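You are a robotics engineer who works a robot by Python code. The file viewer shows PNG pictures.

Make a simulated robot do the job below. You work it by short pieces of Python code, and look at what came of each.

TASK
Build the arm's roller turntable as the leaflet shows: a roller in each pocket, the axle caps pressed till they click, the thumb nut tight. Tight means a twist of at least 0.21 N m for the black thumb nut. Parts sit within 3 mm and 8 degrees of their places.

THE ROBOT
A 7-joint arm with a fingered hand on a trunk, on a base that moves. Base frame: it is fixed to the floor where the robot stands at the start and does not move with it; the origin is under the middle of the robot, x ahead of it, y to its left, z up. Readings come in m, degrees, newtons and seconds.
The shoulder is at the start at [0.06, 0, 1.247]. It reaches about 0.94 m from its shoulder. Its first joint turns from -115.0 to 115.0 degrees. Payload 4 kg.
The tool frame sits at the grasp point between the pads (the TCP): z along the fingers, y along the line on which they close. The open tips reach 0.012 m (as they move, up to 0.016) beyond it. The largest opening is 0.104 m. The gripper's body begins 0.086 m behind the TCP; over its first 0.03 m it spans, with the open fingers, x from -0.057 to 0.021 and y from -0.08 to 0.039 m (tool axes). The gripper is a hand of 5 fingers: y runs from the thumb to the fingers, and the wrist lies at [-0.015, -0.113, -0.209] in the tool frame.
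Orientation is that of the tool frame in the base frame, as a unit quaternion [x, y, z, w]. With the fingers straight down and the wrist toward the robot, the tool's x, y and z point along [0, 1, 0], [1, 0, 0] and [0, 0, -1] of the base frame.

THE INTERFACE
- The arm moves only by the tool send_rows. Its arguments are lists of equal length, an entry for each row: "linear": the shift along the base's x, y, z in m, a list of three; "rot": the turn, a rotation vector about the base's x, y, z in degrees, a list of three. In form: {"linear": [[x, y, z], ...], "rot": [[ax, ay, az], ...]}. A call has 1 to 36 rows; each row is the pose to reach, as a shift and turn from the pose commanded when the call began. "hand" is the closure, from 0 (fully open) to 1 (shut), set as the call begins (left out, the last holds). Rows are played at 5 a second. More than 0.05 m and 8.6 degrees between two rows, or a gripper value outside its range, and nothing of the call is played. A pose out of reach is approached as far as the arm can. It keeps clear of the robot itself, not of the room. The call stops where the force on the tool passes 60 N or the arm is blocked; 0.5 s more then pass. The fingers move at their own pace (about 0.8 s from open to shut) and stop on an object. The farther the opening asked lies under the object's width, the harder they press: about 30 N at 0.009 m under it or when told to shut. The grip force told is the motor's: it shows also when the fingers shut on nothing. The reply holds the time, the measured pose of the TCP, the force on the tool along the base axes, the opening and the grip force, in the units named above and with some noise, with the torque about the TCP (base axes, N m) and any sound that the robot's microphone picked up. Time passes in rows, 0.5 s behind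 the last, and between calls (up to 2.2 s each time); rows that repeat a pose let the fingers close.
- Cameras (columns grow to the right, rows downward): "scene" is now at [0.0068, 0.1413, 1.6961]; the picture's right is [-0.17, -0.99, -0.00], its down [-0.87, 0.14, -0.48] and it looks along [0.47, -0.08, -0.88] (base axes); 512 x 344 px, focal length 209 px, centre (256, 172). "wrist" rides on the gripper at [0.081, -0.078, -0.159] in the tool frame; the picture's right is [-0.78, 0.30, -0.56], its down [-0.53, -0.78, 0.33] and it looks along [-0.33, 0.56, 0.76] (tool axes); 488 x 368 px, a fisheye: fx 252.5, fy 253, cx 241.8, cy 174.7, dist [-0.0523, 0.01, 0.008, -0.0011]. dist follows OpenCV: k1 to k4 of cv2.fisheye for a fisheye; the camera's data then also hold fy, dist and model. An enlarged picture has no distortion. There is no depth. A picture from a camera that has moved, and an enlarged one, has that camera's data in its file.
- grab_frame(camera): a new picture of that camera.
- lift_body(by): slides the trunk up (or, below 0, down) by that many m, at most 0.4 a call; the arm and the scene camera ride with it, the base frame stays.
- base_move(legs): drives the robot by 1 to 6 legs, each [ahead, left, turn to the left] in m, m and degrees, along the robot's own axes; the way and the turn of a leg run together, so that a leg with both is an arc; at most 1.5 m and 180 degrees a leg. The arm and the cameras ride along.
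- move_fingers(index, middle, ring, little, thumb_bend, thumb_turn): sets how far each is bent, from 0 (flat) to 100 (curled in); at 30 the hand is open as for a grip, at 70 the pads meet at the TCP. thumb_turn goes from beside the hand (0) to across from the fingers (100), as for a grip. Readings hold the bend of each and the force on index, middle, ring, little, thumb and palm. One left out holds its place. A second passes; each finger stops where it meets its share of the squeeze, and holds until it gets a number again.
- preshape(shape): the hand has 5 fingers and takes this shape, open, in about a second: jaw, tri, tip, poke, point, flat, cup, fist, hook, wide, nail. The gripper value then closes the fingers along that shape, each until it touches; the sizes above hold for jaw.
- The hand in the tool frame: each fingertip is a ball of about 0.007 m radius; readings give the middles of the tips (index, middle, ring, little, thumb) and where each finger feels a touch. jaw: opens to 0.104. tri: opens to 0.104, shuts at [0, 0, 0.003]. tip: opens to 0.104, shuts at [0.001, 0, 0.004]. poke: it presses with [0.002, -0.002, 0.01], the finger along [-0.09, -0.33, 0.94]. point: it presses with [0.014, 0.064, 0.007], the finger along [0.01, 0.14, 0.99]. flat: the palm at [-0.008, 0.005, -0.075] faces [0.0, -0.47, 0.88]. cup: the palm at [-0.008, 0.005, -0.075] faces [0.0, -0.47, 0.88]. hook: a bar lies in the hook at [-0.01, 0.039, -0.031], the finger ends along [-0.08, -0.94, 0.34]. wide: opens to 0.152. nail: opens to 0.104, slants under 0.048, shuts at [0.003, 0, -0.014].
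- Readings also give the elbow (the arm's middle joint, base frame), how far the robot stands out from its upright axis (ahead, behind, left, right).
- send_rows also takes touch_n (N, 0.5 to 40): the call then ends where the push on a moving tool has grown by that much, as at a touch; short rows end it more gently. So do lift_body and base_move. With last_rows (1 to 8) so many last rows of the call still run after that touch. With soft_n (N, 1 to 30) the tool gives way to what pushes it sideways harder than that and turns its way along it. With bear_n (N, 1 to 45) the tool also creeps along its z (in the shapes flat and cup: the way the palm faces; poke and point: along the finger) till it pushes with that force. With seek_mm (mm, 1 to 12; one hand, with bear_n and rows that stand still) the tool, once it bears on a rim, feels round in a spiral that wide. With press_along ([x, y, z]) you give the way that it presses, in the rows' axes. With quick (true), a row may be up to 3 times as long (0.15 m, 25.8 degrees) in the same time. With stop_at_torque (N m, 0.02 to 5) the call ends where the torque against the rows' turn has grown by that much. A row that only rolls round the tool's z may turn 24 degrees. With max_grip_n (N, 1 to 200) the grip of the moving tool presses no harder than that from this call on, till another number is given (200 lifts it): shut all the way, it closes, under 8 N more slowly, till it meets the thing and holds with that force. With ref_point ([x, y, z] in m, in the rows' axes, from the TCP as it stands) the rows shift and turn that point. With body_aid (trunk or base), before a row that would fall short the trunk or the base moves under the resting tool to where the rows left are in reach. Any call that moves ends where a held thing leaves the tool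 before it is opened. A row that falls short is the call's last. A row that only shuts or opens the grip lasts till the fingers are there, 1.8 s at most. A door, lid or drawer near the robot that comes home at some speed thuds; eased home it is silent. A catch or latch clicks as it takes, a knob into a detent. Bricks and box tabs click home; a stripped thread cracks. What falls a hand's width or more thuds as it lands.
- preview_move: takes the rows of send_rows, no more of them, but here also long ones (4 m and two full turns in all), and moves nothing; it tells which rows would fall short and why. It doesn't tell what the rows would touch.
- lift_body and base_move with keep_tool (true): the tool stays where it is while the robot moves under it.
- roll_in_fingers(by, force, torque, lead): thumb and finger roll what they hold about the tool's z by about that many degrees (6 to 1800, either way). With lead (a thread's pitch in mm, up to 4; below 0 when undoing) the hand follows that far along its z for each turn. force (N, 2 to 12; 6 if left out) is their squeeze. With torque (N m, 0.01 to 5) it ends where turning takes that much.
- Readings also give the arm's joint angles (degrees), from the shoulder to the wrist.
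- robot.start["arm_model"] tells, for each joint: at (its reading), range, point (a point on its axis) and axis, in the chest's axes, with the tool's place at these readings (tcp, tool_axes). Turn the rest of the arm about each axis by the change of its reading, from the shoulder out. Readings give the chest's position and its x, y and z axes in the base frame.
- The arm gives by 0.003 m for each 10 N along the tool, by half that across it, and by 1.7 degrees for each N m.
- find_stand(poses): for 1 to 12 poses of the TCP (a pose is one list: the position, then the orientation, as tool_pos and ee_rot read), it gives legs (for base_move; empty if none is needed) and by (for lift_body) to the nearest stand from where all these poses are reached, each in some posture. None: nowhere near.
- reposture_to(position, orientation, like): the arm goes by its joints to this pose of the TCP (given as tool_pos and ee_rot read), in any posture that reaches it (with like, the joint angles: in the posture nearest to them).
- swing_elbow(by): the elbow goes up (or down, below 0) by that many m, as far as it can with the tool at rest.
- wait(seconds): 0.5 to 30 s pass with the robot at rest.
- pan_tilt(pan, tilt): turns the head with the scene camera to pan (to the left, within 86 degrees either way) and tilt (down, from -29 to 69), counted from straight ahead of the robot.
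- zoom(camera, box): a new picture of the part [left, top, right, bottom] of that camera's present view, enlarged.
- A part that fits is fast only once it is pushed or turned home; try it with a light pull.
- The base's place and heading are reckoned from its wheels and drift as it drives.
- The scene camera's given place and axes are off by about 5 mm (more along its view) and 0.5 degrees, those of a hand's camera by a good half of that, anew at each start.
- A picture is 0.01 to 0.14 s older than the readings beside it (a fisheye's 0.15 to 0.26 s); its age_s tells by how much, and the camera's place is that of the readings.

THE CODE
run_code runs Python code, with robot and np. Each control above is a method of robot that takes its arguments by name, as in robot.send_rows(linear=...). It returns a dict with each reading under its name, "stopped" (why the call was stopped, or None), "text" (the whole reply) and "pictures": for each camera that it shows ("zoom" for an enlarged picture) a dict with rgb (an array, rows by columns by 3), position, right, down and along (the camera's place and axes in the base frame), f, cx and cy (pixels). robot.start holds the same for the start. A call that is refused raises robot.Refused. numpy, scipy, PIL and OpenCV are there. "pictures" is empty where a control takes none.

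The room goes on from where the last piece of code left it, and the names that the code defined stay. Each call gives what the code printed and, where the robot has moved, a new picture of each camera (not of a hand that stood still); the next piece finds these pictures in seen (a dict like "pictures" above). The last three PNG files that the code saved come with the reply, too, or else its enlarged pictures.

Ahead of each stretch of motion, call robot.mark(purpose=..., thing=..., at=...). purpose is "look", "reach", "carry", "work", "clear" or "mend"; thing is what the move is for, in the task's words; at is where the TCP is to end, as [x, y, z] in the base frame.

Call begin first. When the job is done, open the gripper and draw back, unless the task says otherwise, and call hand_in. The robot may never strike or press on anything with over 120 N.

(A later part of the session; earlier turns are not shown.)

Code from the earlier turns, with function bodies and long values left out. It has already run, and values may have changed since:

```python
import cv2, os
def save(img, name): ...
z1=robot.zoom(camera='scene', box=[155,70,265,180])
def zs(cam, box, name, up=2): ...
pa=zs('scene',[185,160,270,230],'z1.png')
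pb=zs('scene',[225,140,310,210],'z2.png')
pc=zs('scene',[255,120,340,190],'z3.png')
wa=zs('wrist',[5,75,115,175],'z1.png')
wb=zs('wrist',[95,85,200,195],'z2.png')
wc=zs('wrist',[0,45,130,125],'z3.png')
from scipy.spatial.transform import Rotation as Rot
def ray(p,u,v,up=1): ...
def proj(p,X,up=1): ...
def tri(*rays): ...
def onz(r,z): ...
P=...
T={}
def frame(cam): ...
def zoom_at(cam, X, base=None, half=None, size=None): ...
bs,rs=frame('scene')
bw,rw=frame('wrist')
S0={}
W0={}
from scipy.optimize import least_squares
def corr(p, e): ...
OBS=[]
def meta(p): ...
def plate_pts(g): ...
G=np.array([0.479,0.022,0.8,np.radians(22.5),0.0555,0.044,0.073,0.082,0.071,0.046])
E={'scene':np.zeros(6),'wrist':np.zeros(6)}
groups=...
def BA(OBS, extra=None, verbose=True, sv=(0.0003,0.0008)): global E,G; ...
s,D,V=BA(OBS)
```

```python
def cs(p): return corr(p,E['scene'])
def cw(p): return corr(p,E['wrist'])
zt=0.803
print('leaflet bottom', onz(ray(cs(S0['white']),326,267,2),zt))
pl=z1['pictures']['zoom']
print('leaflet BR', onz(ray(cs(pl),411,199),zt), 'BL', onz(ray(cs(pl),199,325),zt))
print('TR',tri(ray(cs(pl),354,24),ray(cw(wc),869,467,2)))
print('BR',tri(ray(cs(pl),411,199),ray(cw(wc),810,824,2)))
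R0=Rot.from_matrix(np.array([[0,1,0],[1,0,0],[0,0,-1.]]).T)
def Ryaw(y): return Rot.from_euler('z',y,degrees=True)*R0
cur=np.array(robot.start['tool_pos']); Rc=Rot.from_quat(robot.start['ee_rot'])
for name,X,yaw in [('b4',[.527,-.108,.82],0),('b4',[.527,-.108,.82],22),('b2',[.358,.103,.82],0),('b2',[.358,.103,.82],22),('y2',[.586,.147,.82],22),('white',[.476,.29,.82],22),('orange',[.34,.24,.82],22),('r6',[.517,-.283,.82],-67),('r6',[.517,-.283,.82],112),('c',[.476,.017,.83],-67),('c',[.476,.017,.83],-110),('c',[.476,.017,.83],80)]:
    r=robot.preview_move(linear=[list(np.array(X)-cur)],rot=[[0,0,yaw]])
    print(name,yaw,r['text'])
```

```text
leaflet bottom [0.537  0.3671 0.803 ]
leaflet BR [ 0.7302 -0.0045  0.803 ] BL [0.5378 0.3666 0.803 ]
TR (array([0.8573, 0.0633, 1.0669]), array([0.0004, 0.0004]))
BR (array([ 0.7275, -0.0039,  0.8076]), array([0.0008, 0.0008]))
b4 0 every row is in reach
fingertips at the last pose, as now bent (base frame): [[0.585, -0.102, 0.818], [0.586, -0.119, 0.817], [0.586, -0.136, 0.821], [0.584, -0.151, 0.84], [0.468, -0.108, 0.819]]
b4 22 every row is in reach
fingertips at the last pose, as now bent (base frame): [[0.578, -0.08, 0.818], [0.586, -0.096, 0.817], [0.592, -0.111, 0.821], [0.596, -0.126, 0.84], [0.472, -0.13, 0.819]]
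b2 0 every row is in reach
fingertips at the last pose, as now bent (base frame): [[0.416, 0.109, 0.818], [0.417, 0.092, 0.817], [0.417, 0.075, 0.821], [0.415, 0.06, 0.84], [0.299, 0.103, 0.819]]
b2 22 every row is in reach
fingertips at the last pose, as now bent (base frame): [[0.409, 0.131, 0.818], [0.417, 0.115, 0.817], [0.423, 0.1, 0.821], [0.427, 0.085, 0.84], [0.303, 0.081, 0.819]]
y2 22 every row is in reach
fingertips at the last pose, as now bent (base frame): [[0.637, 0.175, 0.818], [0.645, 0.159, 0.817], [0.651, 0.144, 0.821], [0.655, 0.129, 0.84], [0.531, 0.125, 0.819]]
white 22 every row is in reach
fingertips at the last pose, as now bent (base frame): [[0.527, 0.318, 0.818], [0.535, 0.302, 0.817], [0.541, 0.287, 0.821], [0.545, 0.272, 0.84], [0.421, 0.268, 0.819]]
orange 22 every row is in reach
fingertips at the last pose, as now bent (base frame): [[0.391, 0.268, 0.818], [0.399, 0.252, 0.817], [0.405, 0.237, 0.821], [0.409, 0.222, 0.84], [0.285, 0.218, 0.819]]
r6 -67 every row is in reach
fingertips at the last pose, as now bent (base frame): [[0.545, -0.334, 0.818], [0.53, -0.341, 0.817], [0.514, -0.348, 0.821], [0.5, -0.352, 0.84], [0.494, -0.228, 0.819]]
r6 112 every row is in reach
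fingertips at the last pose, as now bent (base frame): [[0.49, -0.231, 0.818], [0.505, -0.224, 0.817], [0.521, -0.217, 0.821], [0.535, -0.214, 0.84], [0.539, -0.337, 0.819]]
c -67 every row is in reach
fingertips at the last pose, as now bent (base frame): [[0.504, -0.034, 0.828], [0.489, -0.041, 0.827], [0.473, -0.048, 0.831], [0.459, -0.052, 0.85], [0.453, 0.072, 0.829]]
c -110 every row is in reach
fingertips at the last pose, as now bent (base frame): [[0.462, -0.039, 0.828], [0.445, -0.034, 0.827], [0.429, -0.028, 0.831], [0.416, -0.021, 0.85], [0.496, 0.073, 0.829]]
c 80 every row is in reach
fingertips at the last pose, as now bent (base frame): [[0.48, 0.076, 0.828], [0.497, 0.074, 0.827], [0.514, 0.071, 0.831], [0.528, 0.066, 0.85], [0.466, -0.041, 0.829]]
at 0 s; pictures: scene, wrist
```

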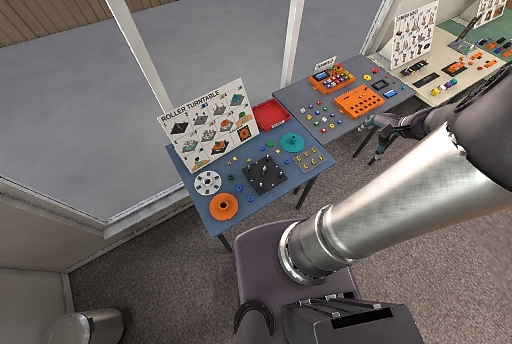

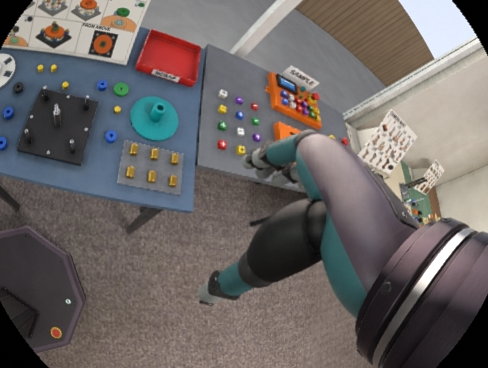

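```python
LAST={'r':robot.start}
LOG=[]
def pose():
    r=LAST['r']; return np.array(r['tool_pos'],float), Rot.from_quat(r['ee_rot'])
def keep(r):
    if 'tool_pos' in r: LAST['r']=r; LOG.append({k:v for k,v in r.items() if k!='pictures'})
    return r
def brief(r):
    p=np.array(r['tool_pos']); R=Rot.from_quat(r['ee_rot']); e=(R*R0.inv()).as_rotvec(degrees=True)
    print('t',r['time_s'],'pos',p,'rot',e.round(2),'F',r['ft_force'],'M',r['moment'],'w',r['gripper_width'],'gf',r['gripper_force'],'ff',r['finger forces'],'stopped',r['stopped'])
    for k in r:
        if k not in robot.start and k not in ('pictures',): print('   ',k,':',r[k])
def path_rows(wps,Rt=None,vmax=0.04,rmax=7.0,blend=0.03,rot_span=(0,1),minrows=2):
    p0,Rc=pose()
    pts=[p0]+[np.array(w,float) for w in wps]
    # dense polyline with rounded corners
    dense=[pts[0]]
    for i in range(1,len(pts)-1):
        a,b,c=pts[i-1],pts[i],pts[i+1]
        la,lc=np.linalg.norm(b-a),np.linalg.norm(c-b)
        d=min(blend,la/2,lc/2)
        s=b+(a-b)/max(la,1e-9)*d; e=b+(c-b)/max(lc,1e-9)*d
        for t in np.linspace(0,1,12): dense.append((1-t)**2*s+2*t*(1-t)*b+t*t*e)
    dense.append(pts[-1]); dense=np.array(dense)
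    L=np.r_[0,np.cumsum(np.linalg.norm(np.diff(dense,axis=0),axis=1))]
    rv=np.zeros(3) if Rt is None else (Rt*Rc.inv()).as_rotvec(degrees=True)
    for n in range(minrows,37):
        t=np.arange(1,n+1)/n
        u=0.35*t+0.65*(0.5-0.5*np.cos(np.pi*t))
        P_=np.c_[[np.interp(u*L[-1],L,dense[:,k]) for k in range(3)]].T-p0
        w=np.clip((t-rot_span[0])/(rot_span[1]-rot_span[0]),0,1); w=0.5*w+0.5*(0.5-0.5*np.cos(np.pi*w))
        Q=w[:,None]*rv
        if np.linalg.norm(np.diff(np.r_[[np.zeros(3)],P_],axis=0),axis=1).max()<=vmax and np.linalg.norm(np.diff(np.r_[[np.zeros(3)],Q],axis=0),axis=1).max()<=rmax: break
    return P_,Q
def go(wps,Rt=None,vmax=0.04,rmax=7.0,blend=0.03,rot_span=(0,1),minrows=2,hold=0,quiet=False,**kw):
    P_,Q=path_rows(wps,Rt,vmax,rmax,blend,rot_span,minrows)
    for _ in range(hold): P_=np.r_[P_,P_[-1:]]; Q=np.r_[Q,Q[-1:]]
    r=keep(robot.send_rows(linear=P_.tolist(),rot=Q.tolist(),**kw))
    if not quiet: brief(r)
    return r
def clos(w): return float(np.clip(1-w/0.104,0,1))
robot.mark(purpose='reach',thing='blue wheel',at=[0.527,-0.108,0.822])
r=keep(robot.preshape(shape='tri')); print(r['text'])
r=go([[0.50,-0.135,0.97],[0.527,-0.108,0.89]],Ryaw(0),hand=clos(0.05),hold=1); print(r['text'])
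```

```text
time_s: 0.9
tool_pos: [0.3519, -0.2951, 1.1611]
ee_rot: [0.707, 0.707, -0.001, -0.001]
ft_force: [-0.5, 0.2, 0.3]
moment: [-0.04, 0.02, 0.01]
gripper_width: 0.1022
gripper_force: 0.1
shape: tri
bend: [31.0, 30.0, 92.0, 92.0, 30.0, 97.0]
finger forces: [0.0, 0.0, 0.1, 0.0, 0.0, 0.0]
fingertips: [[0.0086, 0.0578, 0.003], [-0.0089, 0.058, 0.0047], [-0.0246, -0.008, -0.05], [-0.0357, -0.0083, -0.0557], [-0.0001, -0.0592, 0.0014]]
joint angles: [81.3, 14.7, 24.1, 114.6, 42.0, 39.4, -89.2]
elbow: [0.0719, -0.0894, 1.5838]
trunk travel left (down, up): [-0.827, 0.163]
robot x, y, heading: [0.0024, 0.0007, 0.1]
stands out: [0.428, 0.276, 0.276, 0.358]
chest position: [0.0002, -0.0009, 1.2464]
chest axes: [[1.0, 0.0, -0.0005], [0.0, 1.0, 0.0003], [0.0005, -0.0003, 1.0]]
head pan, tilt: [-9.5, 61.3]
t 4.8 pos [ 0.527  -0.1074  0.8916] rot [0.08 0.08 0.  ] F [-0.6, -0.2, 1.1] M [-0.02, -0.02, 0.0] w 0.0492 gf 0.1 ff [0.1, 0.0, 0.1, 0.0, 0.1, 0.1] stopped None
    joints allow a turn about the tool's z of : [230.0, -190.0]
time_s: 4.8
tool_pos: [0.527, -0.1074, 0.8916]
ee_rot: [0.707, 0.707, 0.0, -0.001]
ft_force: [-0.6, -0.2, 1.1]
moment: [-0.02, -0.02, 0.0]
gripper_width: 0.0492
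gripper_force: 0.1
shape: tri
bend: [51.0, 51.0, 95.0, 96.0, 51.0, 100.0]
finger forces: [0.1, 0.0, 0.1, 0.0, 0.1, 0.1]
fingertips: [[0.0079, 0.0314, 0.0042], [-0.0093, 0.0325, 0.0039], [-0.0246, -0.007, -0.0544], [-0.0359, -0.0084, -0.0618], [-0.0003, -0.0333, 0.0024]]
joint angles: [61.2, 74.7, 49.6, 110.3, 37.6, -29.9, -92.9]
elbow: [0.224, -0.2955, 1.3386]
joints allow a turn about the tool's z of: [230.0, -190.0]
trunk travel left (down, up): [-0.827, 0.163]
robot x, y, heading: [0.0024, 0.0007, 0.1]
stands out: [0.594, 0.276, 0.276, 0.38]
chest position: [0.0014, 0.0005, 1.2456]
chest axes: [[1.0, 0.0, -0.0013], [0.0, 1.0, 0.0005], [0.0013, -0.0005, 1.0]]
head pan, tilt: [-9.5, 61.3]
at 5 s; pictures: scene, wrist
```

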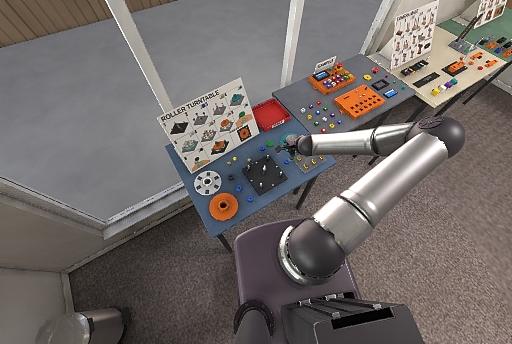

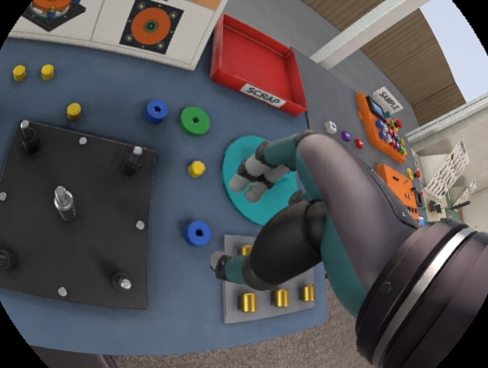

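```python
def ortho(p,X,half=0.012,n=160):
    g=(np.arange(n)+0.5)/n*2*half-half
    gy,gx=np.meshgrid(-g,-g)   # rows: -x ; cols: -y
    pts=np.c_[X[0]+gx.ravel(),X[1]+gy.ravel(),np.full(n*n,X[2])]
    uv=proj(p,pts).astype(np.float32)-0.5
    return cv2.remap(p['rgb'],uv[:,0].reshape(n,n),uv[:,1].reshape(n,n),cv2.INTER_CUBIC,borderValue=(255,0,255))
def tile(ims,cols=6):
    h,w=ims[0].shape[:2]; rows=(len(ims)+cols-1)//cols
    out=np.zeros((rows*h,cols*w,3),np.uint8)
    for i,im in enumerate(ims): out[i//cols*h:(i//cols+1)*h,i%cols*w:(i%cols+1)*w]=im
    return out
def label(im,t,cross=True):
    im=np.ascontiguousarray(im.copy()); h,w=im.shape[:2]
    cv2.putText(im,t,(2,12),cv2.FONT_HERSHEY_SIMPLEX,0.42,(255,255,0),1)
    if cross: cv2.drawMarker(im,(w//2,h//2),(255,0,0),cv2.MARKER_CROSS,7,1)
    return im
def visible(base,X,m=14):
    uv=proj(base,X)[0]; H,W=base['rgb'].shape[:2]
    return m<uv[0]<W-m and m<uv[1]<H-m and np.hypot(uv[0]-base['cx'],uv[1]-base['cy'])<270
def wz(X,base,half=30): return zoom_at('wrist',X,cw(base),half=half)
VIEW={}
def shoot(vid,names,half=30):
    b,_=frame('wrist'); VIEW[vid]={'base':b,'r':{k:v for k,v in LAST['r'].items() if k!='pictures'},'z':{}}
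    for k in names:
        if visible(cw(b),T[k]): VIEW[vid]['z'][k]=wz(T[k],b,half)
    return VIEW[vid]
names=['scrF','scrL','scrN','scrR','postFL','postFR','postNL','postNR','centre','centre_sh','blue3','blue4','green','y1','y2','y3','y4']
v=shoot(1,names)
print(meta(v['base']))
save(tile([label(ortho(cw(p),T[k],0.018),k) for k,p in v['z'].items()]),'z1.png')
print({k:(p['f'],p['rgb'].shape) for k,p in v['z'].items()})
p=zs('wrist',[170,130,310,300],'z2.png')
```

```text
{'position': array([ 0.4488, -0.0262,  1.0511]), 'right': array([ 0.2958, -0.7774,  0.555 ]), 'down': array([-0.7778, -0.5334, -0.3326]), 'along': array([ 0.5546, -0.3334, -0.7625]), 'f': 252.5, 'cx': 241.8, 'cy': 174.7, 'fy': 253.0, 'dist': array([-0.0523,  0.01  ,  0.008 , -0.0011]), 'model': 'fisheye', 'age_s': 0.204}
{'scrF': (1133.6, (488, 488, 3)), 'scrN': (691.1, (488, 488, 3)), 'scrR': (1532.4, (488, 488, 3)), 'postFL': (668.3, (488, 488, 3)), 'postFR': (1594.1, (488, 488, 3)), 'postNR': (1196.1, (488, 488, 3)), 'centre': (980.9, (488, 488, 3)), 'centre_sh': (988.3, (488, 488, 3)), 'blue3': (1605.3, (488, 488, 3)), 'blue4': (1820.5, (488, 488, 3)), 'green': (1820.5, (488, 488, 3)), 'y1': (278.2, (488, 488, 3)), 'y2': (627.8, (488, 488, 3)), 'y3': (956.1, (488, 488, 3)), 'y4': (1820.5, (488, 488, 3))}
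at 5 s; pictures: z1.png, z2.png
```

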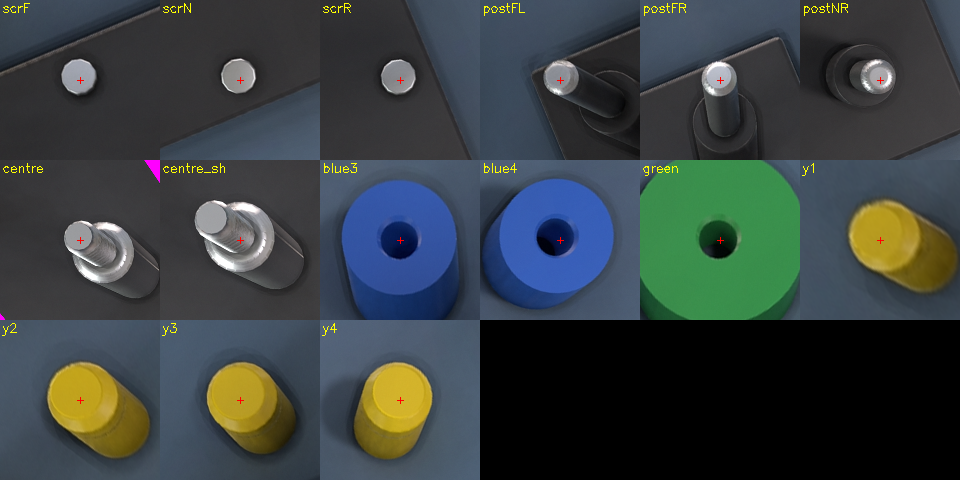

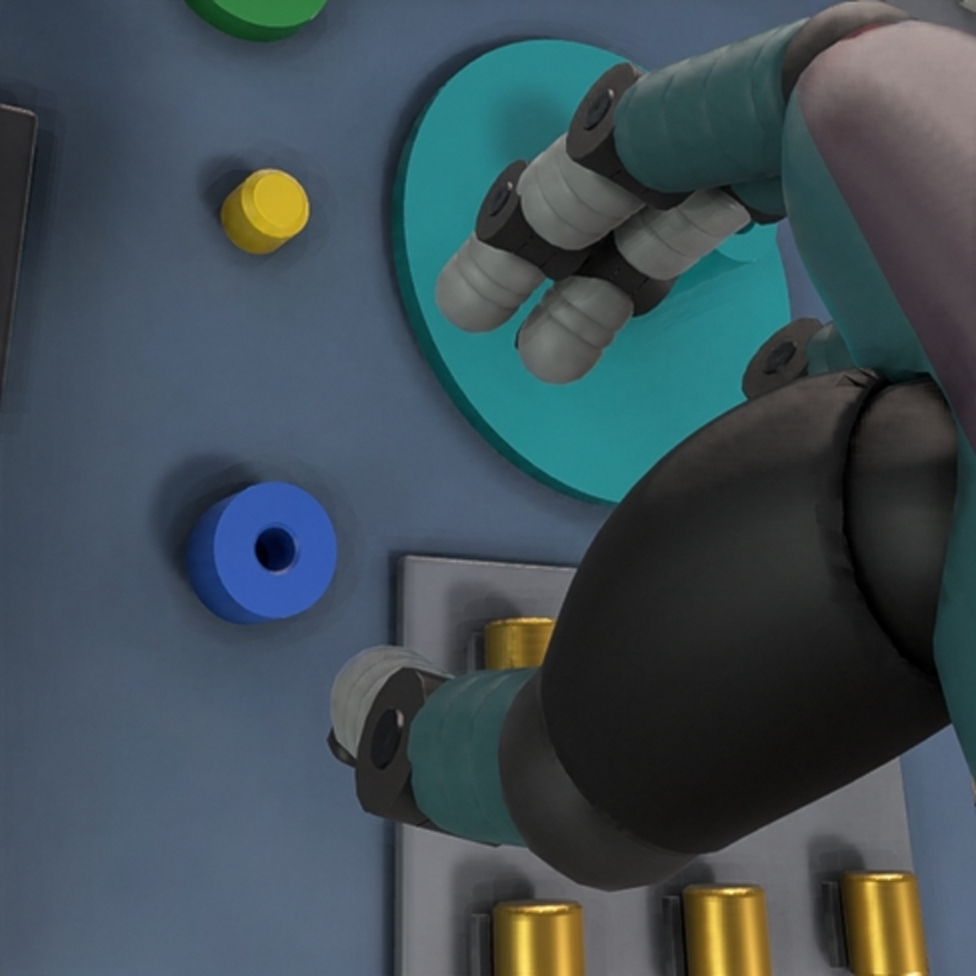

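```python
from scipy.ndimage import map_coordinates, gaussian_filter
def circfit(p,X,r,search=0.003,freeR=True,arc=None,pol=0,sm=0.00025,ret_img=False,mask=None):
    half=r+search+0.002; n=int(np.clip(2*half/0.00012,120,420)); res=2*half/n
    im=ortho(p,X,half,n).astype(float)
    bad=(im[...,0]>240)&(im[...,1]<20)&(im[...,2]>240)
    if mask is not None: bad|=mask(im)
    bad=cv2.dilate(bad.astype(np.uint8),np.ones((7,7)))>0
    ims=np.sqrt(im+8)
    gr=np.stack([gaussian_filter(ims[...,c],sm/res,order=(1,0)) for c in range(3)],-1)
    gc=np.stack([gaussian_filter(ims[...,c],sm/res,order=(0,1)) for c in range(3)],-1)
    gr[bad]=0; gc[bad]=0
    a=np.radians(np.arange(0,360,4.) if arc is None else np.arange(arc[0],arc[1],3.))
    dr,dc=-np.cos(a),-np.sin(a)   # base angle a -> ortho dir
    def score(cx,cy,rr):
        rows=n/2-0.5-cx/res+dr*rr/res; cols=n/2-0.5-cy/res+dc*rr/res
        g=np.stack([map_coordinates(gr[...,c],[rows,cols],order=1)*dr+map_coordinates(gc[...,c],[rows,cols],order=1)*dc for c in range(3)],-1)
        m=np.linalg.norm(g,axis=1) if pol==0 else np.maximum(-pol*g.sum(1),0)
        return np.sqrt(m+1e-6).mean()
    st=max(0.0003,search/8)
    gs=np.arange(-search,search+1e-9,st)
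    best=max(((score(x,y,r),x,y) for x in gs for y in gs))
    from scipy.optimize import minimize
    x0=np.array([best[1],best[2],r])*1000
    if freeR: s=minimize(lambda x:-score(*(x/1000)),x0,method='Nelder-Mead',options=dict(initial_simplex=np.r_[[x0],x0+0.2*np.eye(3)],xatol=0.005,fatol=1e-6)); cx,cy,rr=s.x/1000
    else: s=minimize(lambda x:-score(x[0]/1000,x[1]/1000,r),x0[:2],method='Nelder-Mead',options=dict(initial_simplex=np.r_[[x0[:2]],x0[:2]+0.2*np.eye(2)],xatol=0.005,fatol=1e-6)); cx,cy=s.x/1000; rr=r
    Xn=np.array([X[0]+cx,X[1]+cy,X[2]])
    vis=cv2.resize(im.clip(0,255).astype(np.uint8),(160,160),interpolation=cv2.INTER_AREA); k=160/n
    for aa in a[::3]: 
        vis[int(np.clip((n/2-(cx+np.cos(aa)*rr)/res)*k,0,159)),int(np.clip((n/2-(cy+np.sin(aa)*rr)/res)*k,0,159))]=(255,0,0)
    return Xn,rr,vis
RAD={'scr':(0.004,1),'pos':(0.0039,1),'blu':(0.013,0),'gre':(0.018,0)}
def detect(cam,vid,p,k,out,ims,search=0.003):
    r,pol=RAD[k[:3]]
    q=corr(p,E[cam]); Xn,rr,vis=circfit(q,T[k],r,search=search,pol=pol)
    u,v=proj(q,Xn)[0]; d=np.linalg.norm(Xn-q['position'])
    sig=max(0.25,0.0001*p['f']/d)*(1.5 if k[:3]=='pos' else 1)
    out.append((cam,vid,meta(p),u,v,k,sig)); ims.append(label(vis,'%s %.1f'%(k,rr*1000),False))
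OB2=[]; ims=[]
for k,p in VIEW[1]['z'].items():
    if k[:3] in RAD: detect('wrist',1,p,k,OB2,ims)
for k in ['scrF','scrL','scrN','scrR','postFL','postFR','postNL','postNR']:
    detect('wrist',0,W0['centre_sh'],k,OB2,ims); detect('scene',0,S0['centre_sh'],k,OB2,ims)
for k,w,s_ in [('blue1','blue1','blue1'),('blue2','blue2','blue1'),('blue3','blue3','blue3'),('blue4','blue4','blue4'),('green','blue3','blue3')]:
    detect('wrist',0,W0[w],k,OB2,ims); detect('scene',0,S0[s_],k,OB2,ims)
save(tile(ims,7),'z1.png')
```

```text
at 5 s; pictures: z1.png
```

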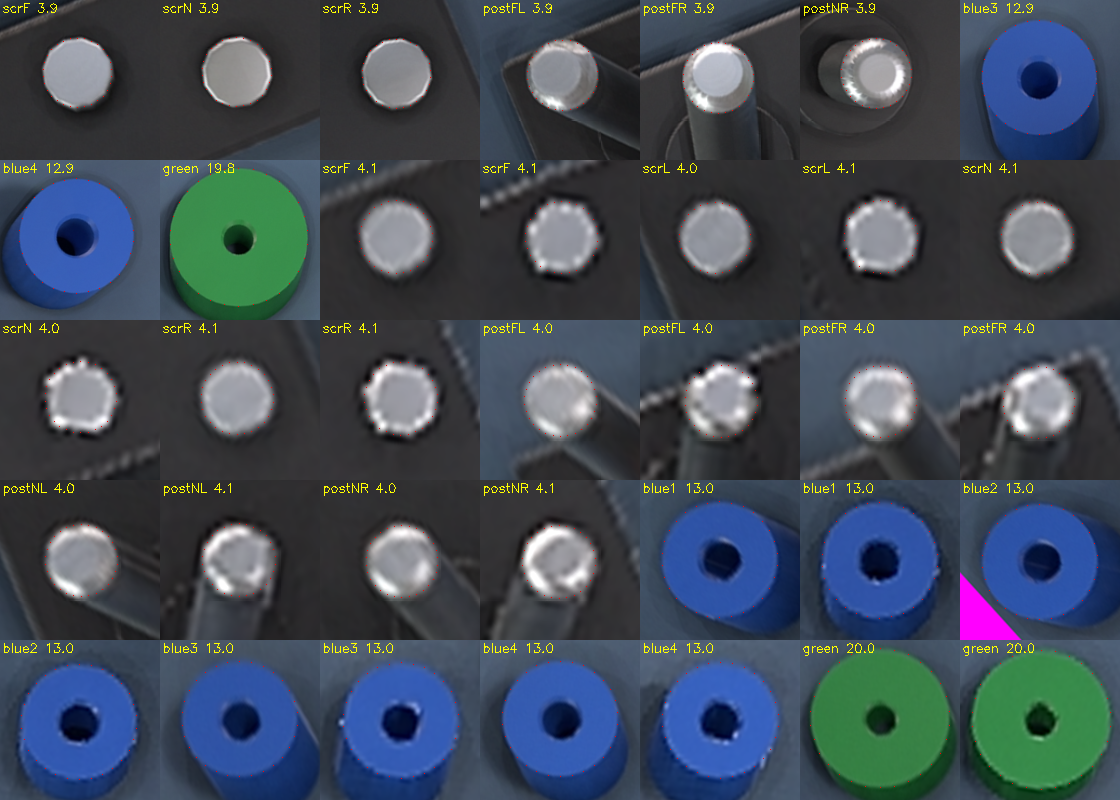

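```python
RAD['gre']=(0.020,0)
auto={o[5] for o in OB2}
OBm=[o for o in OBS if o[5] not in auto and o[5] not in ('cFL','cFR','cNL','cNR')]
# manual centre/yellow obs in view 1 (from ortho tiles, 0.225 mm/px, tile centre 80)
def from_tile(vid,k,col,row,half=0.018,n=160,sig=2.0):
    p=VIEW[vid]['z'][k]; res=2*half/n
    X=T[k]+np.array([(n/2-row)*res,(n/2-col)*res,0]); u,v=proj(cw(p),X)[0]
    return ('wrist',vid,meta(p),u,v,k,sig)
OBm+= [from_tile(1,'centre',78.5,76.5),from_tile(1,'y3',80,72),from_tile(1,'y4',81,71),from_tile(1,'y2',78,71,sig=1.5)]
s,D,V=BA(OB2+OBm)
for k in D: print(k,D[k])
print(s.fun[:2*len(OB2)].reshape(-1,2).round(1).T); print({k:np.r_[v[:3]*1000,np.degrees(v[3:])] for k,v in V.items()})
def tool2base(r,x): return np.array(r['tool_pos'])+Rot.from_quat(r['ee_rot']).apply(x)
pz=robot.zoom(camera='wrist',box=[195,150,285,290])['pictures']['zoom']
im=cv2.resize(pz['rgb'],None,fx=2,fy=2,interpolation=cv2.INTER_CUBIC)
q=cw(pz)
for t in LAST['r']['fingertips']:
    X=tool2base(LAST['r'],t); uv=proj(q,X,2)[0]; d=(X-q['position'])@q['along']
    cv2.circle(im,(int(uv[0]),int(uv[1])),int(0.007*q['f']*2/d),(255,0,0),1)
save(im,'z1.png')
```

```text
code7:60: RuntimeWarning: invalid value encountered in sqrt
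  C=np.linalg.pinv(s.jac.T@s.jac); sd=np.sqrt(np.diag(C))
cost 11.760180351351279 n 198
scene [ 3.2265 -1.7167 -6.6638] [ 0.3637  0.0496 -0.0228] sd [3.1147 2.7706 4.0089] [0.1178 0.1277 0.1295]
wrist [-1.4732 -0.2014  0.6791] [-0.1027  0.0251 -0.0936] sd [2.756  2.2844 3.8   ] [0.0917 0.0623 0.1052]
G [0.4769 0.0171 0.8124 0.3943 0.0552 0.0418 0.0728 0.0259 0.0694 0.0449] 22.5941450252924 
sd [2.8323 2.7844 3.4996 2.236  0.0969 0.1896 0.1148    nan 0.6853 0.8052]
postFL [0.5067 0.0893 0.8542]
cFL [0.4909 0.051  0.8124]
postFR [ 0.5491 -0.0126  0.8542]
cFR [0.5108 0.0032 0.8124]
postNL [0.4048 0.0469 0.8542]
cNL [0.4431 0.0311 0.8124]
postNR [ 0.4472 -0.055   0.8542]
cNR [ 0.463  -0.0167  0.8124]
scrF [0.5442 0.0451 0.8129]
scrL [0.4489 0.0844 0.8129]
scrN [ 0.4097 -0.0109  0.8129]
scrR [ 0.5049 -0.0501  0.8129]
centre [0.4769 0.0171 0.8819]
centre_sh [0.4769 0.0171 0.8573]
blue1 [0.4216 0.147  0.8136]
blue2 [0.3586 0.1038 0.8136]
blue3 [ 0.6291 -0.0001  0.8137]
blue4 [ 0.5285 -0.1082  0.8136]
green [ 0.6535 -0.0467  0.8079]
nut [0.4844 0.1798 0.8148]
r1 [ 0.5302 -0.1704  0.8142]
r2 [ 0.5494 -0.2163  0.8142]
r3 [ 0.5686 -0.2627  0.8142]
r4 [ 0.4809 -0.1919  0.8142]
r5 [ 0.5001 -0.2378  0.8142]
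r6 [ 0.5194 -0.2841  0.8142]
tealtop [ 0.6414 -0.1654  0.8497]
trayFL [ 0.5427 -0.1395  0.806 ]
trayFR [ 0.5997 -0.276   0.806 ]
trayNL [ 0.4476 -0.1787  0.806 ]
trayNR [ 0.5055 -0.3152  0.806 ]
y1 [0.5638 0.1792 0.812 ]
y2 [0.5883 0.1477 0.8119]
y3 [0.5681 0.079  0.8119]
y4 [ 0.596  -0.0774  0.812 ]
[[-0.2 -0.   0.3  0.1  0.1 -0.2 -0.1  0.3  0.1 -0.1  0.2  0.5  0.1 -0.2  0.   0.1  0.5 -0.1 -0.3  0.1  0.6 -0.4 -0.1 -0.4  0.1 -0.1 -0.1 -0.1 -0.
   0.3 -0.4 -0.2 -0.4 -0.1 -0.4]
 [ 0.   0.1 -0.3 -0.3  0.  -0.5 -0.1  0.1  0.2 -0.   0.4  0.1  0.1 -0.2  0.2 -0.2  0.   0.4  0.2  0.2  0.2  0.1  0.2 -0.3 -0.   0.2 -0.2  0.1 -0.2
   0.4  0.1  0.  -0.2 -0.1 -0.1]]
{('scene', 0): array([ 0.0141, -0.0089, -0.0089,  0.0035,  0.0006, -0.0003]), ('wrist', 0): array([-0.0162, -0.0986, -0.0533,  0.0112,  0.0119,  0.019 ]), ('wrist', 1): array([-0.0021,  0.0953,  0.0573, -0.0155, -0.0108, -0.0236])}
at 5 s; pictures: z1.png
```

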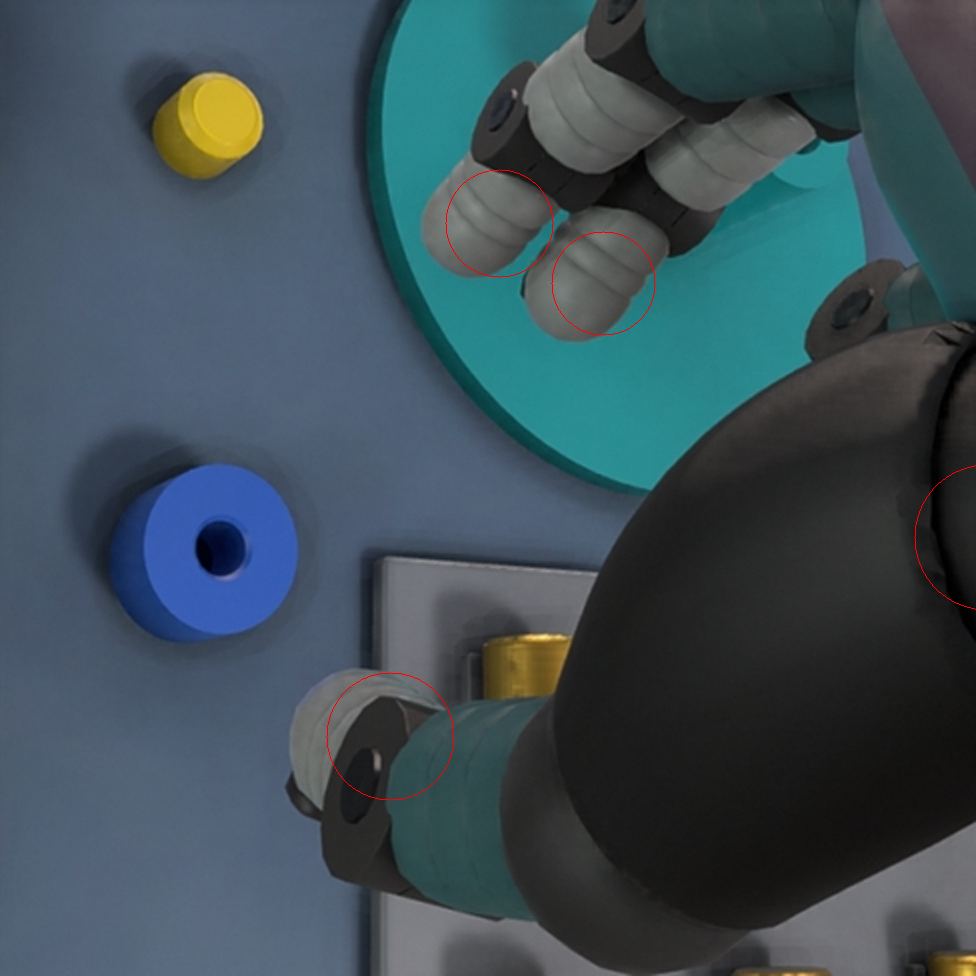

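```python
FT=[]
r1_=LAST['r']
for t,(u,v),sg in zip([r1_['fingertips'][i] for i in (0,1,4)],[(473,225),(576,288),(357,737)],[4,4,6]):
    FT.append((meta(pz),tool2base(r1_,t),u/2,v/2,sg))
def extra(e,g,D):
    out=[(g[7]-0.081)/0.001]
    for p,X,u,v,sg in FT: out+=list((proj(corr(p,e['wrist']),X)[0]-[u,v])/sg)
    return out
G[7]=0.081
s,D,V=BA(OB2+OBm,extra)
for k in ['blue4','postNR','centre','green','y4']: print(k,T[k])
def bottom_z(p,X,r,zr,span=50):
    q=p; a0=np.arctan2(q['position'][1]-X[1],q['position'][0]-X[0])
    a=a0+np.radians(np.linspace(-span,span,25)); im=np.sqrt(q['rgb'].astype(float)+8)
    im=np.stack([gaussian_filter(im[...,c],1.0) for c in range(3)],-1)
    zs_=np.arange(zr[0],zr[1],0.0001); prof=[]
    for z in zs_:
        uv=proj(q,np.c_[X[0]+r*np.cos(a),X[1]+r*np.sin(a),np.full(len(a),z)])-0.5
        prof.append(np.stack([map_coordinates(im[...,c],[uv[:,1],uv[:,0]],order=1) for c in range(3)],-1).mean(0))
    g=np.linalg.norm(np.gradient(np.array(prof),axis=0),axis=1)
    from scipy.signal import find_peaks
    pk,_=find_peaks(g,prominence=g.max()*0.15)
    return [(round(zs_[i],4),round(g[i]/g.max(),2)) for i in pk]
Z=VIEW[1]['z']
for k,r in [('blue3',.013),('blue4',.013),('green',.02),('y3',.008),('y4',.008),('y2',.008)]:
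    print(k,T[k][2],bottom_z(cw(Z[k]),T[k],r,(0.79,0.82)))
for k,r in [('postFR',.008),('postFR',.004),('centre_sh',.008)]:
    print(k,r,bottom_z(cw(Z[k]),T[k],r,(0.80,0.865),30))
```

```text
cost 12.80982853786232 n 205
scene [ 5.1458 -3.6906 -7.8462] [ 0.3832  0.0586 -0.0269] sd [2.4565 2.1194 3.1572] [0.1194 0.1294 0.1287]
wrist [ 1.8582 -0.5612  0.2426] [-0.1004  0.0325 -0.0969] sd [0.6852 0.7958 2.9249] [0.0907 0.0617 0.105 ]
G [0.478  0.0149 0.8147 0.3944 0.0552 0.0418 0.0728 0.081  0.0694 0.0449] 22.596359966313546 
sd [1.5127 1.3459 2.4805 2.2217 0.097  0.1896 0.115  1.     0.688  0.8049]
blue4 [ 0.5296 -0.1104  0.8159]
postNR [ 0.4482 -0.0573  0.8565]
centre [0.478  0.0149 0.8842]
green [ 0.6545 -0.049   0.8102]
y4 [ 0.597  -0.0796  0.8143]
blue3 0.8160082363518549 [(np.float64(0.8025), np.float64(0.43)), (np.float64(0.8165), np.float64(1.0))]
blue4 0.815906724423241 [(np.float64(0.8023), np.float64(0.41)), (np.float64(0.8161), np.float64(1.0))]
green 0.8101717002040354 [(np.float64(0.8027), np.float64(0.64)), (np.float64(0.8106), np.float64(1.0))]
y3 0.8142522199078562 [(np.float64(0.8025), np.float64(0.51)), (np.float64(0.8135), np.float64(1.0))]
y4 0.8142780675069636 [(np.float64(0.8027), np.float64(1.0)), (np.float64(0.8108), np.float64(0.28)), (np.float64(0.8137), np.float64(0.95)), (np.float64(0.819), np.float64(0.23))]
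y2 0.8142657701869319 [(np.float64(0.8027), np.float64(0.8)), (np.float64(0.8137), np.float64(1.0)), (np.float64(0.8175), np.float64(0.24))]
postFR 0.008 [(np.float64(0.8139), np.float64(0.34)), (np.float64(0.8363), np.float64(0.75)), (np.float64(0.844), np.float64(0.35)), (np.float64(0.8454), np.float64(0.47)), (np.float64(0.8622), np.float64(0.19))]
postFR 0.004 [(np.float64(0.8268), np.float64(0.2)), (np.float64(0.8363), np.float64(0.38)), (np.float64(0.857), np.float64(1.0)), (np.float64(0.8608), np.float64(0.38))]
centre_sh 0.008 [(np.float64(0.8152), np.float64(0.25)), (np.float64(0.8608), np.float64(1.0))]
at 5 s; pictures: none, as the robot has not moved
```

```python
ZT=0.8025
tgt=np.array([T['blue4'][0]-0.001,T['blue4'][1]+0.0005,0.8155])
robot.mark(purpose='reach',thing='blue wheel',at=tgt.tolist())
r=go([[tgt[0],tgt[1],0.85],[tgt[0],tgt[1],0.823]],Ryaw(0),vmax=0.02,hand=clos(0.044))
p0,_=pose()
d=tgt-p0
r=keep(robot.send_rows(linear=[[d[0],d[1],-0.002*i] for i in range(1,8)],rot=[[0,0,0]]*7,touch_n=2.5)); brief(r); print(r['text'])
```

```text
t 6.6 pos [ 0.5293 -0.1102  0.8217] rot [ 0.08 -0.24  0.08] F [0.3, -0.3, -0.2] M [0.01, 0.02, 0.0] w 0.0422 gf 0.1 ff [0.0, 0.1, 0.0, 0.0, 0.1, 0.0] stopped None
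    joints allow a turn about the tool's z of : [100.0, -190.0]
t 8.6 pos [ 0.528  -0.1083  0.8121] rot [ 0.08 -0.24  0.08] F [-0.4, -0.5, -0.5] M [0.01, 0.02, 0.01] w 0.0425 gf 0.2 ff [0.0, 0.0, 0.0, 0.0, 0.1, 0.1] stopped stopped in row 7: the force on the tool changed by as much as was asked; the commanded pose now lies on the row's line, as far along as the tool got
    joints allow a turn about the tool's z of : [80.0, -190.0]
    stopped in row 7 : the force on the tool changed by as much as was asked; the commanded pose now lies on the row's line, as far along as the tool got
time_s: 8.6
tool_pos: [0.528, -0.1083, 0.8121]
ee_rot: [0.707, 0.708, 0.002, 0.001]
ft_force: [-0.4, -0.5, -0.5]
moment: [0.01, 0.02, 0.01]
gripper_width: 0.0425
gripper_force: 0.2
shape: tri
bend: [53.0, 53.0, 95.0, 96.0, 54.0, 100.0]
finger forces: [0.0, 0.0, 0.0, 0.0, 0.1, 0.1]
fingertips: [[0.0083, 0.0294, 0.0034], [-0.0091, 0.0292, 0.0046], [-0.0246, -0.007, -0.0544], [-0.0366, -0.0074, -0.0626], [-0.0005, -0.0297, 0.003]]
joint angles: [61.2, 88.4, 46.9, 102.8, 25.5, -31.4, -91.3]
elbow: [0.2256, -0.3068, 1.2556]
joints allow a turn about the tool's z of: [80.0, -190.0]
trunk travel left (down, up): [-0.828, 0.162]
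robot x, y, heading: [0.0024, 0.0007, 0.1]
stands out: [0.592, 0.276, 0.276, 0.389]
chest position: [0.002, -0.0016, 1.2472]
chest axes: [[1.0, 0.0, -0.0014], [0.0, 1.0, 0.0005], [0.0014, -0.0005, 1.0]]
head pan, tilt: [-9.5, 61.3]
stopped in row 7: the force on the tool changed by as much as was asked; the commanded pose now lies on the row's line, as far along as the tool got
at 9 s; pictures: scene, wrist
```

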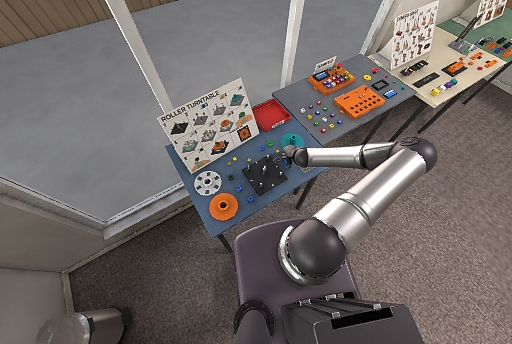

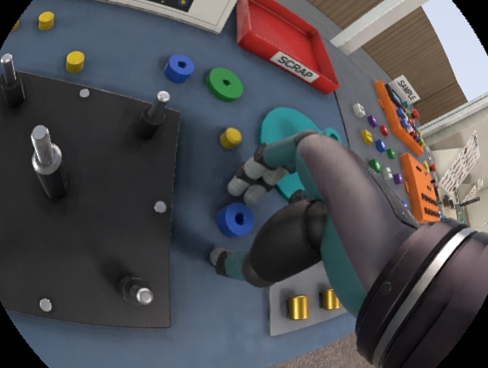

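```python
v=shoot(2,['scrF','scrN','scrR','postFR','postNR','postFL','blue3','blue4','green','centre'],half=32)
ims=[]
for k,p in v['z'].items():
    if k[:3] in RAD: detect('wrist',2,p,k,OB2,ims)
ims.append(label(ortho(cw(v['z']['centre']),T['centre'],0.009),'c'))
save(tile(ims,7),'z1.png')
s,D,V=BA(OB2+OBm,extra,sv=(0.0004,0.001))
print(s.fun[:2*len(OB2)].reshape(-1,2).round(1).T); print({k:np.r_[v[:3]*1000,np.degrees(v[3:])] for k,v in V.items()})
for k in ['blue4','postNR','centre','green','y4']: print(k,T[k])
print(meta(v['base']))
p=zs('wrist',[195,150,285,290],'z2.png')
```

```text
cost 19.572718171237355 n 227
scene [ 5.101  -3.8605 -7.0561] [0.37   0.1016 0.0126] sd [2.5624 2.1272 3.2109] [0.1214 0.1365 0.1454]
wrist [ 1.7749 -0.8945  0.2561] [-0.1975  0.0616 -0.0676] sd [0.6872 0.8128 2.917 ] [0.0987 0.0679 0.1188]
G [0.4779 0.0141 0.8144 0.3932 0.0551 0.0419 0.0728 0.081  0.0697 0.0449] 22.530429780348808 
sd [1.6284 1.3979 2.5159 2.5256 0.113  0.1759 0.1367 1.     0.7202 0.8065]
[[-0.2  0.2  0.1  0.   0.3 -0.2 -0.2  0.2  0.2 -0.1  0.2  0.5 -0.  -0.1 -0.   0.   0.5 -0.1 -0.2  0.   0.7 -0.1 -0.  -0.4  0.1 -0.1  0.  -0.1 -0.1
  -0.1 -0.5 -0.1 -0.4 -0.1 -0.4 -0.4 -0.3  0.3  0.1  0.1  0.3 -0.  -0. ]
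 [ 0.  -0.   0.1 -0.4  0.4 -0.2 -0.4 -0.   0.1 -0.1  0.4  0.1  0.1  0.1  0.4  0.1  0.3  0.3  0.   0.3  0.1  0.1  0.  -0.1 -0.   0.1 -0.3  0.1 -0.2
   0.1  0.1  0.1 -0.3 -0.2 -0.  -0.3 -0.2 -0.1  0.  -0.4  0.5  0.2  0.1]]
{('scene', 0): array([ 0.0316, -0.0278, -0.0162,  0.0056,  0.002 ,  0.0003]), ('wrist', 0): array([ 0.0092,  0.0348, -0.006 ,  0.0208,  0.0256, -0.0121]), ('wrist', 1): array([ 0.2744,  0.671 ,  0.4615, -0.0008,  0.0065, -0.054 ]), ('wrist', 2): array([-0.3894, -1.2149, -0.4272, -0.035 , -0.0384,  0.0897])}
blue4 [ 0.5294 -0.1112  0.8157]
postNR [ 0.4481 -0.0579  0.8563]
centre [0.4779 0.0141 0.8841]
green [ 0.6544 -0.0498  0.8099]
y4 [ 0.5969 -0.0805  0.8139]
{'position': array([ 0.4479, -0.0299,  0.9715]), 'right': array([ 0.2952, -0.7758,  0.5576]), 'down': array([-0.7751, -0.5356, -0.335 ]), 'along': array([ 0.5586, -0.3333, -0.7595]), 'f': 252.5, 'cx': 241.8, 'cy': 174.7, 'fy': 253.0, 'dist': array([-0.0523,  0.01  ,  0.008 , -0.0011]), 'model': 'fisheye', 'age_s': 0.207}
at 9 s; pictures: z1.png, z2.png
```

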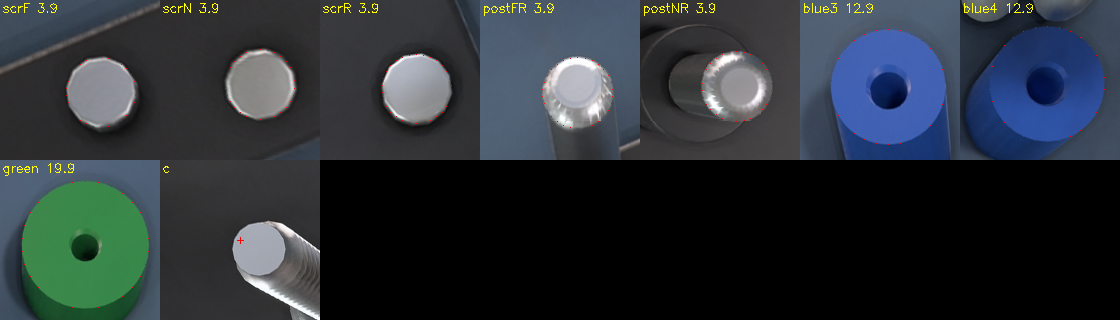

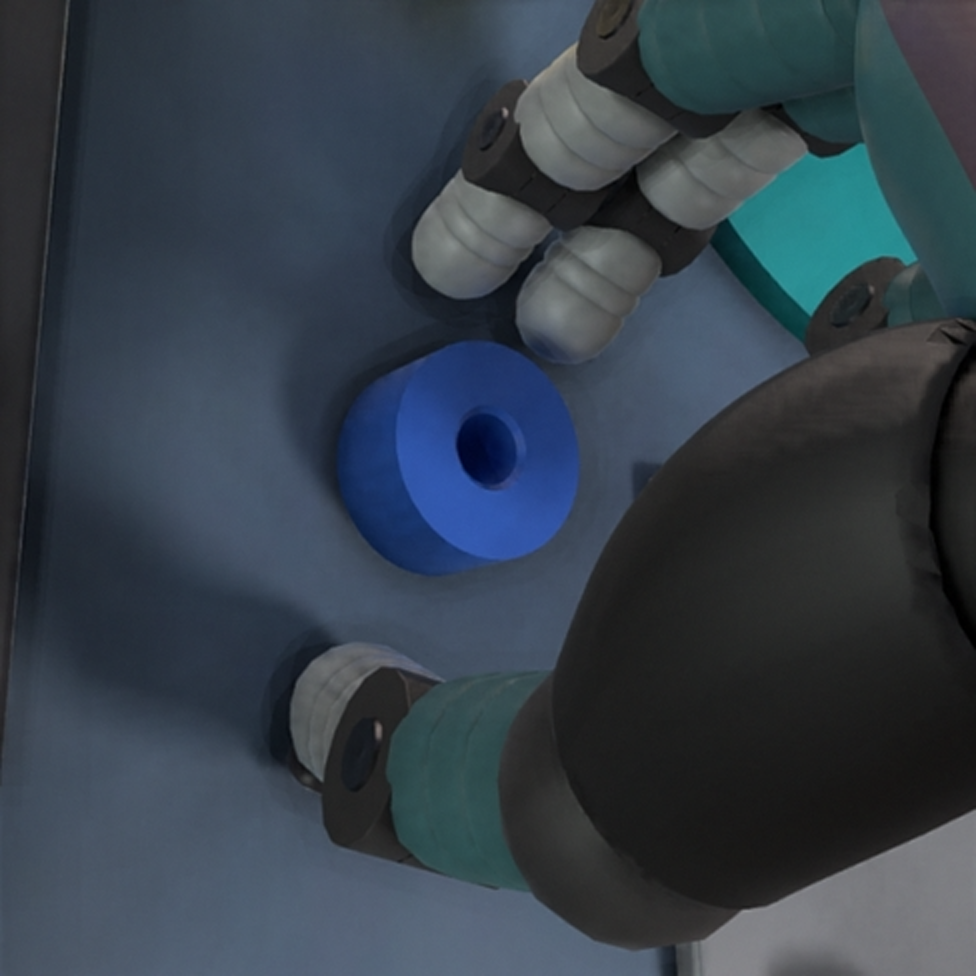

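```python
def camR(p):
    R=np.c_[p['right'],p['down'],p['along']]; U,_,Vt=np.linalg.svd(R); return U@Vt
p0w=robot.start['pictures']['wrist']
Rtc=R0.inv().as_matrix()@camR(p0w); ttc=R0.inv().apply(np.array(p0w['position'])-np.array(robot.start['tool_pos']))
print(Rtc,ttc)
def tool_from_cam(p):
    R=camR(p)@Rtc.T; return np.array(p['position'])-R@ttc, Rot.from_matrix(R)
for nm,p in [('reply',LAST['r']['pictures'].get('wrist')),('seen',seen['wrist']),('v2',VIEW[2]['base']),('v1',VIEW[1]['base']),('now',frame('wrist')[0])]:
    if p is None: print(nm,None); continue
    t,R=tool_from_cam(p); print(nm,t,(R*R0.inv()).as_rotvec(degrees=True),p['age_s'])
print(LAST['r']['tool_pos'],LAST['r']['ee_rot'])
print(frame('scene')[0]['position'], seen['scene']['position'])
```

```text
[[-0.7773 -0.5339 -0.3329]
 [ 0.2961 -0.7773  0.5552]
 [-0.5551  0.3329  0.7622]] [ 0.0813 -0.0782 -0.1594]
reply None
seen [ 0.5268 -0.1113  0.8125] [-0.0981 -0.2204  0.0903] 0.207
v2 [ 0.5268 -0.1113  0.8125] [-0.0981 -0.2204  0.0903] 0.207
v1 [ 0.5269 -0.1076  0.8917] [-0.0041  0.0254 -0.04  ] 0.204
now [ 0.5268 -0.1113  0.8125] [-0.0981 -0.2204  0.0903] 0.207
[0.528, -0.1083, 0.8121] [0.707, 0.708, 0.002, 0.001]
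[0.0083 0.1409 1.6967] [0.0083 0.1409 1.6967]
at 9 s; pictures: none, as the robot has not moved
```

```python
robot.mark(purpose='reach',thing='blue wheel',at=[0.528,-0.111,0.8135])
r=keep(robot.send_rows(linear=[[0.001,0,0.001]]*4,rot=[[0,0,0]]*4,hand=1.0,max_grip_n=14)); brief(r); print(r['text'])
b,_=frame('wrist'); t,R=tool_from_cam(b); print(t,(R*R0.inv()).as_rotvec(degrees=True))
p=zs('wrist',[195,150,285,290],'z2.png')
```

```text
t 10.1 pos [ 0.5293 -0.1102  0.8134] rot [ 0.08 -0.24  0.08] F [-0.3, -0.8, -0.1] M [0.01, 0.01, 0.0] w 0.0185 gf 10.0 ff [5.0, 7.1, 0.0, 0.0, 10.8, 0.0] stopped None
    mean force : [0.09, -0.1, 0.1]
    touch : [[0.0058, 0.0107, 0.0042], [-0.008, 0.0128, 0.0038], None, None, [-0.0009, -0.0119, 0.0031]]
    joints allow a turn about the tool's z of : [90.0, -190.0]
time_s: 10.1
tool_pos: [0.5293, -0.1102, 0.8134]
ee_rot: [0.707, 0.708, 0.002, 0.001]
ft_force: [-0.3, -0.8, -0.1]
mean force: [0.09, -0.1, 0.1]
moment: [0.01, 0.01, 0.0]
gripper_width: 0.0185
gripper_force: 10.0
shape: tri
bend: [64.0, 62.0, 97.0, 98.0, 63.0, 100.0]
finger forces: [5.0, 7.1, 0.0, 0.0, 10.8, 0.0]
fingertips: [[0.0087, 0.0142, 0.0044], [-0.0094, 0.0167, 0.0043], [-0.0247, -0.0067, -0.0589], [-0.0358, -0.0076, -0.065], [-0.0003, -0.0166, 0.0031]]
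touch: [[0.0058, 0.0107, 0.0042], [-0.008, 0.0128, 0.0038], -, -, [-0.0009, -0.0119, 0.0031]]
joint angles: [61.2, 88.4, 47.0, 102.8, 25.5, -31.4, -91.3]
elbow: [0.2311, -0.3066, 1.2579]
joints allow a turn about the tool's z of: [90.0, -190.0]
trunk travel left (down, up): [-0.828, 0.162]
robot x, y, heading: [0.0024, 0.0007, 0.1]
stands out: [0.585, 0.276, 0.276, 0.389]
chest position: [0.002, -0.0017, 1.2472]
chest axes: [[1.0, 0.0, -0.0013], [0.0, 1.0, 0.0005], [0.0013, -0.0005, 1.0]]
head pan, tilt: [-9.5, 61.3]
[ 0.5283 -0.1101  0.8138] [-0.1676 -0.2525  0.1024]
at 10 s; pictures: scene, wrist, z2.png
```

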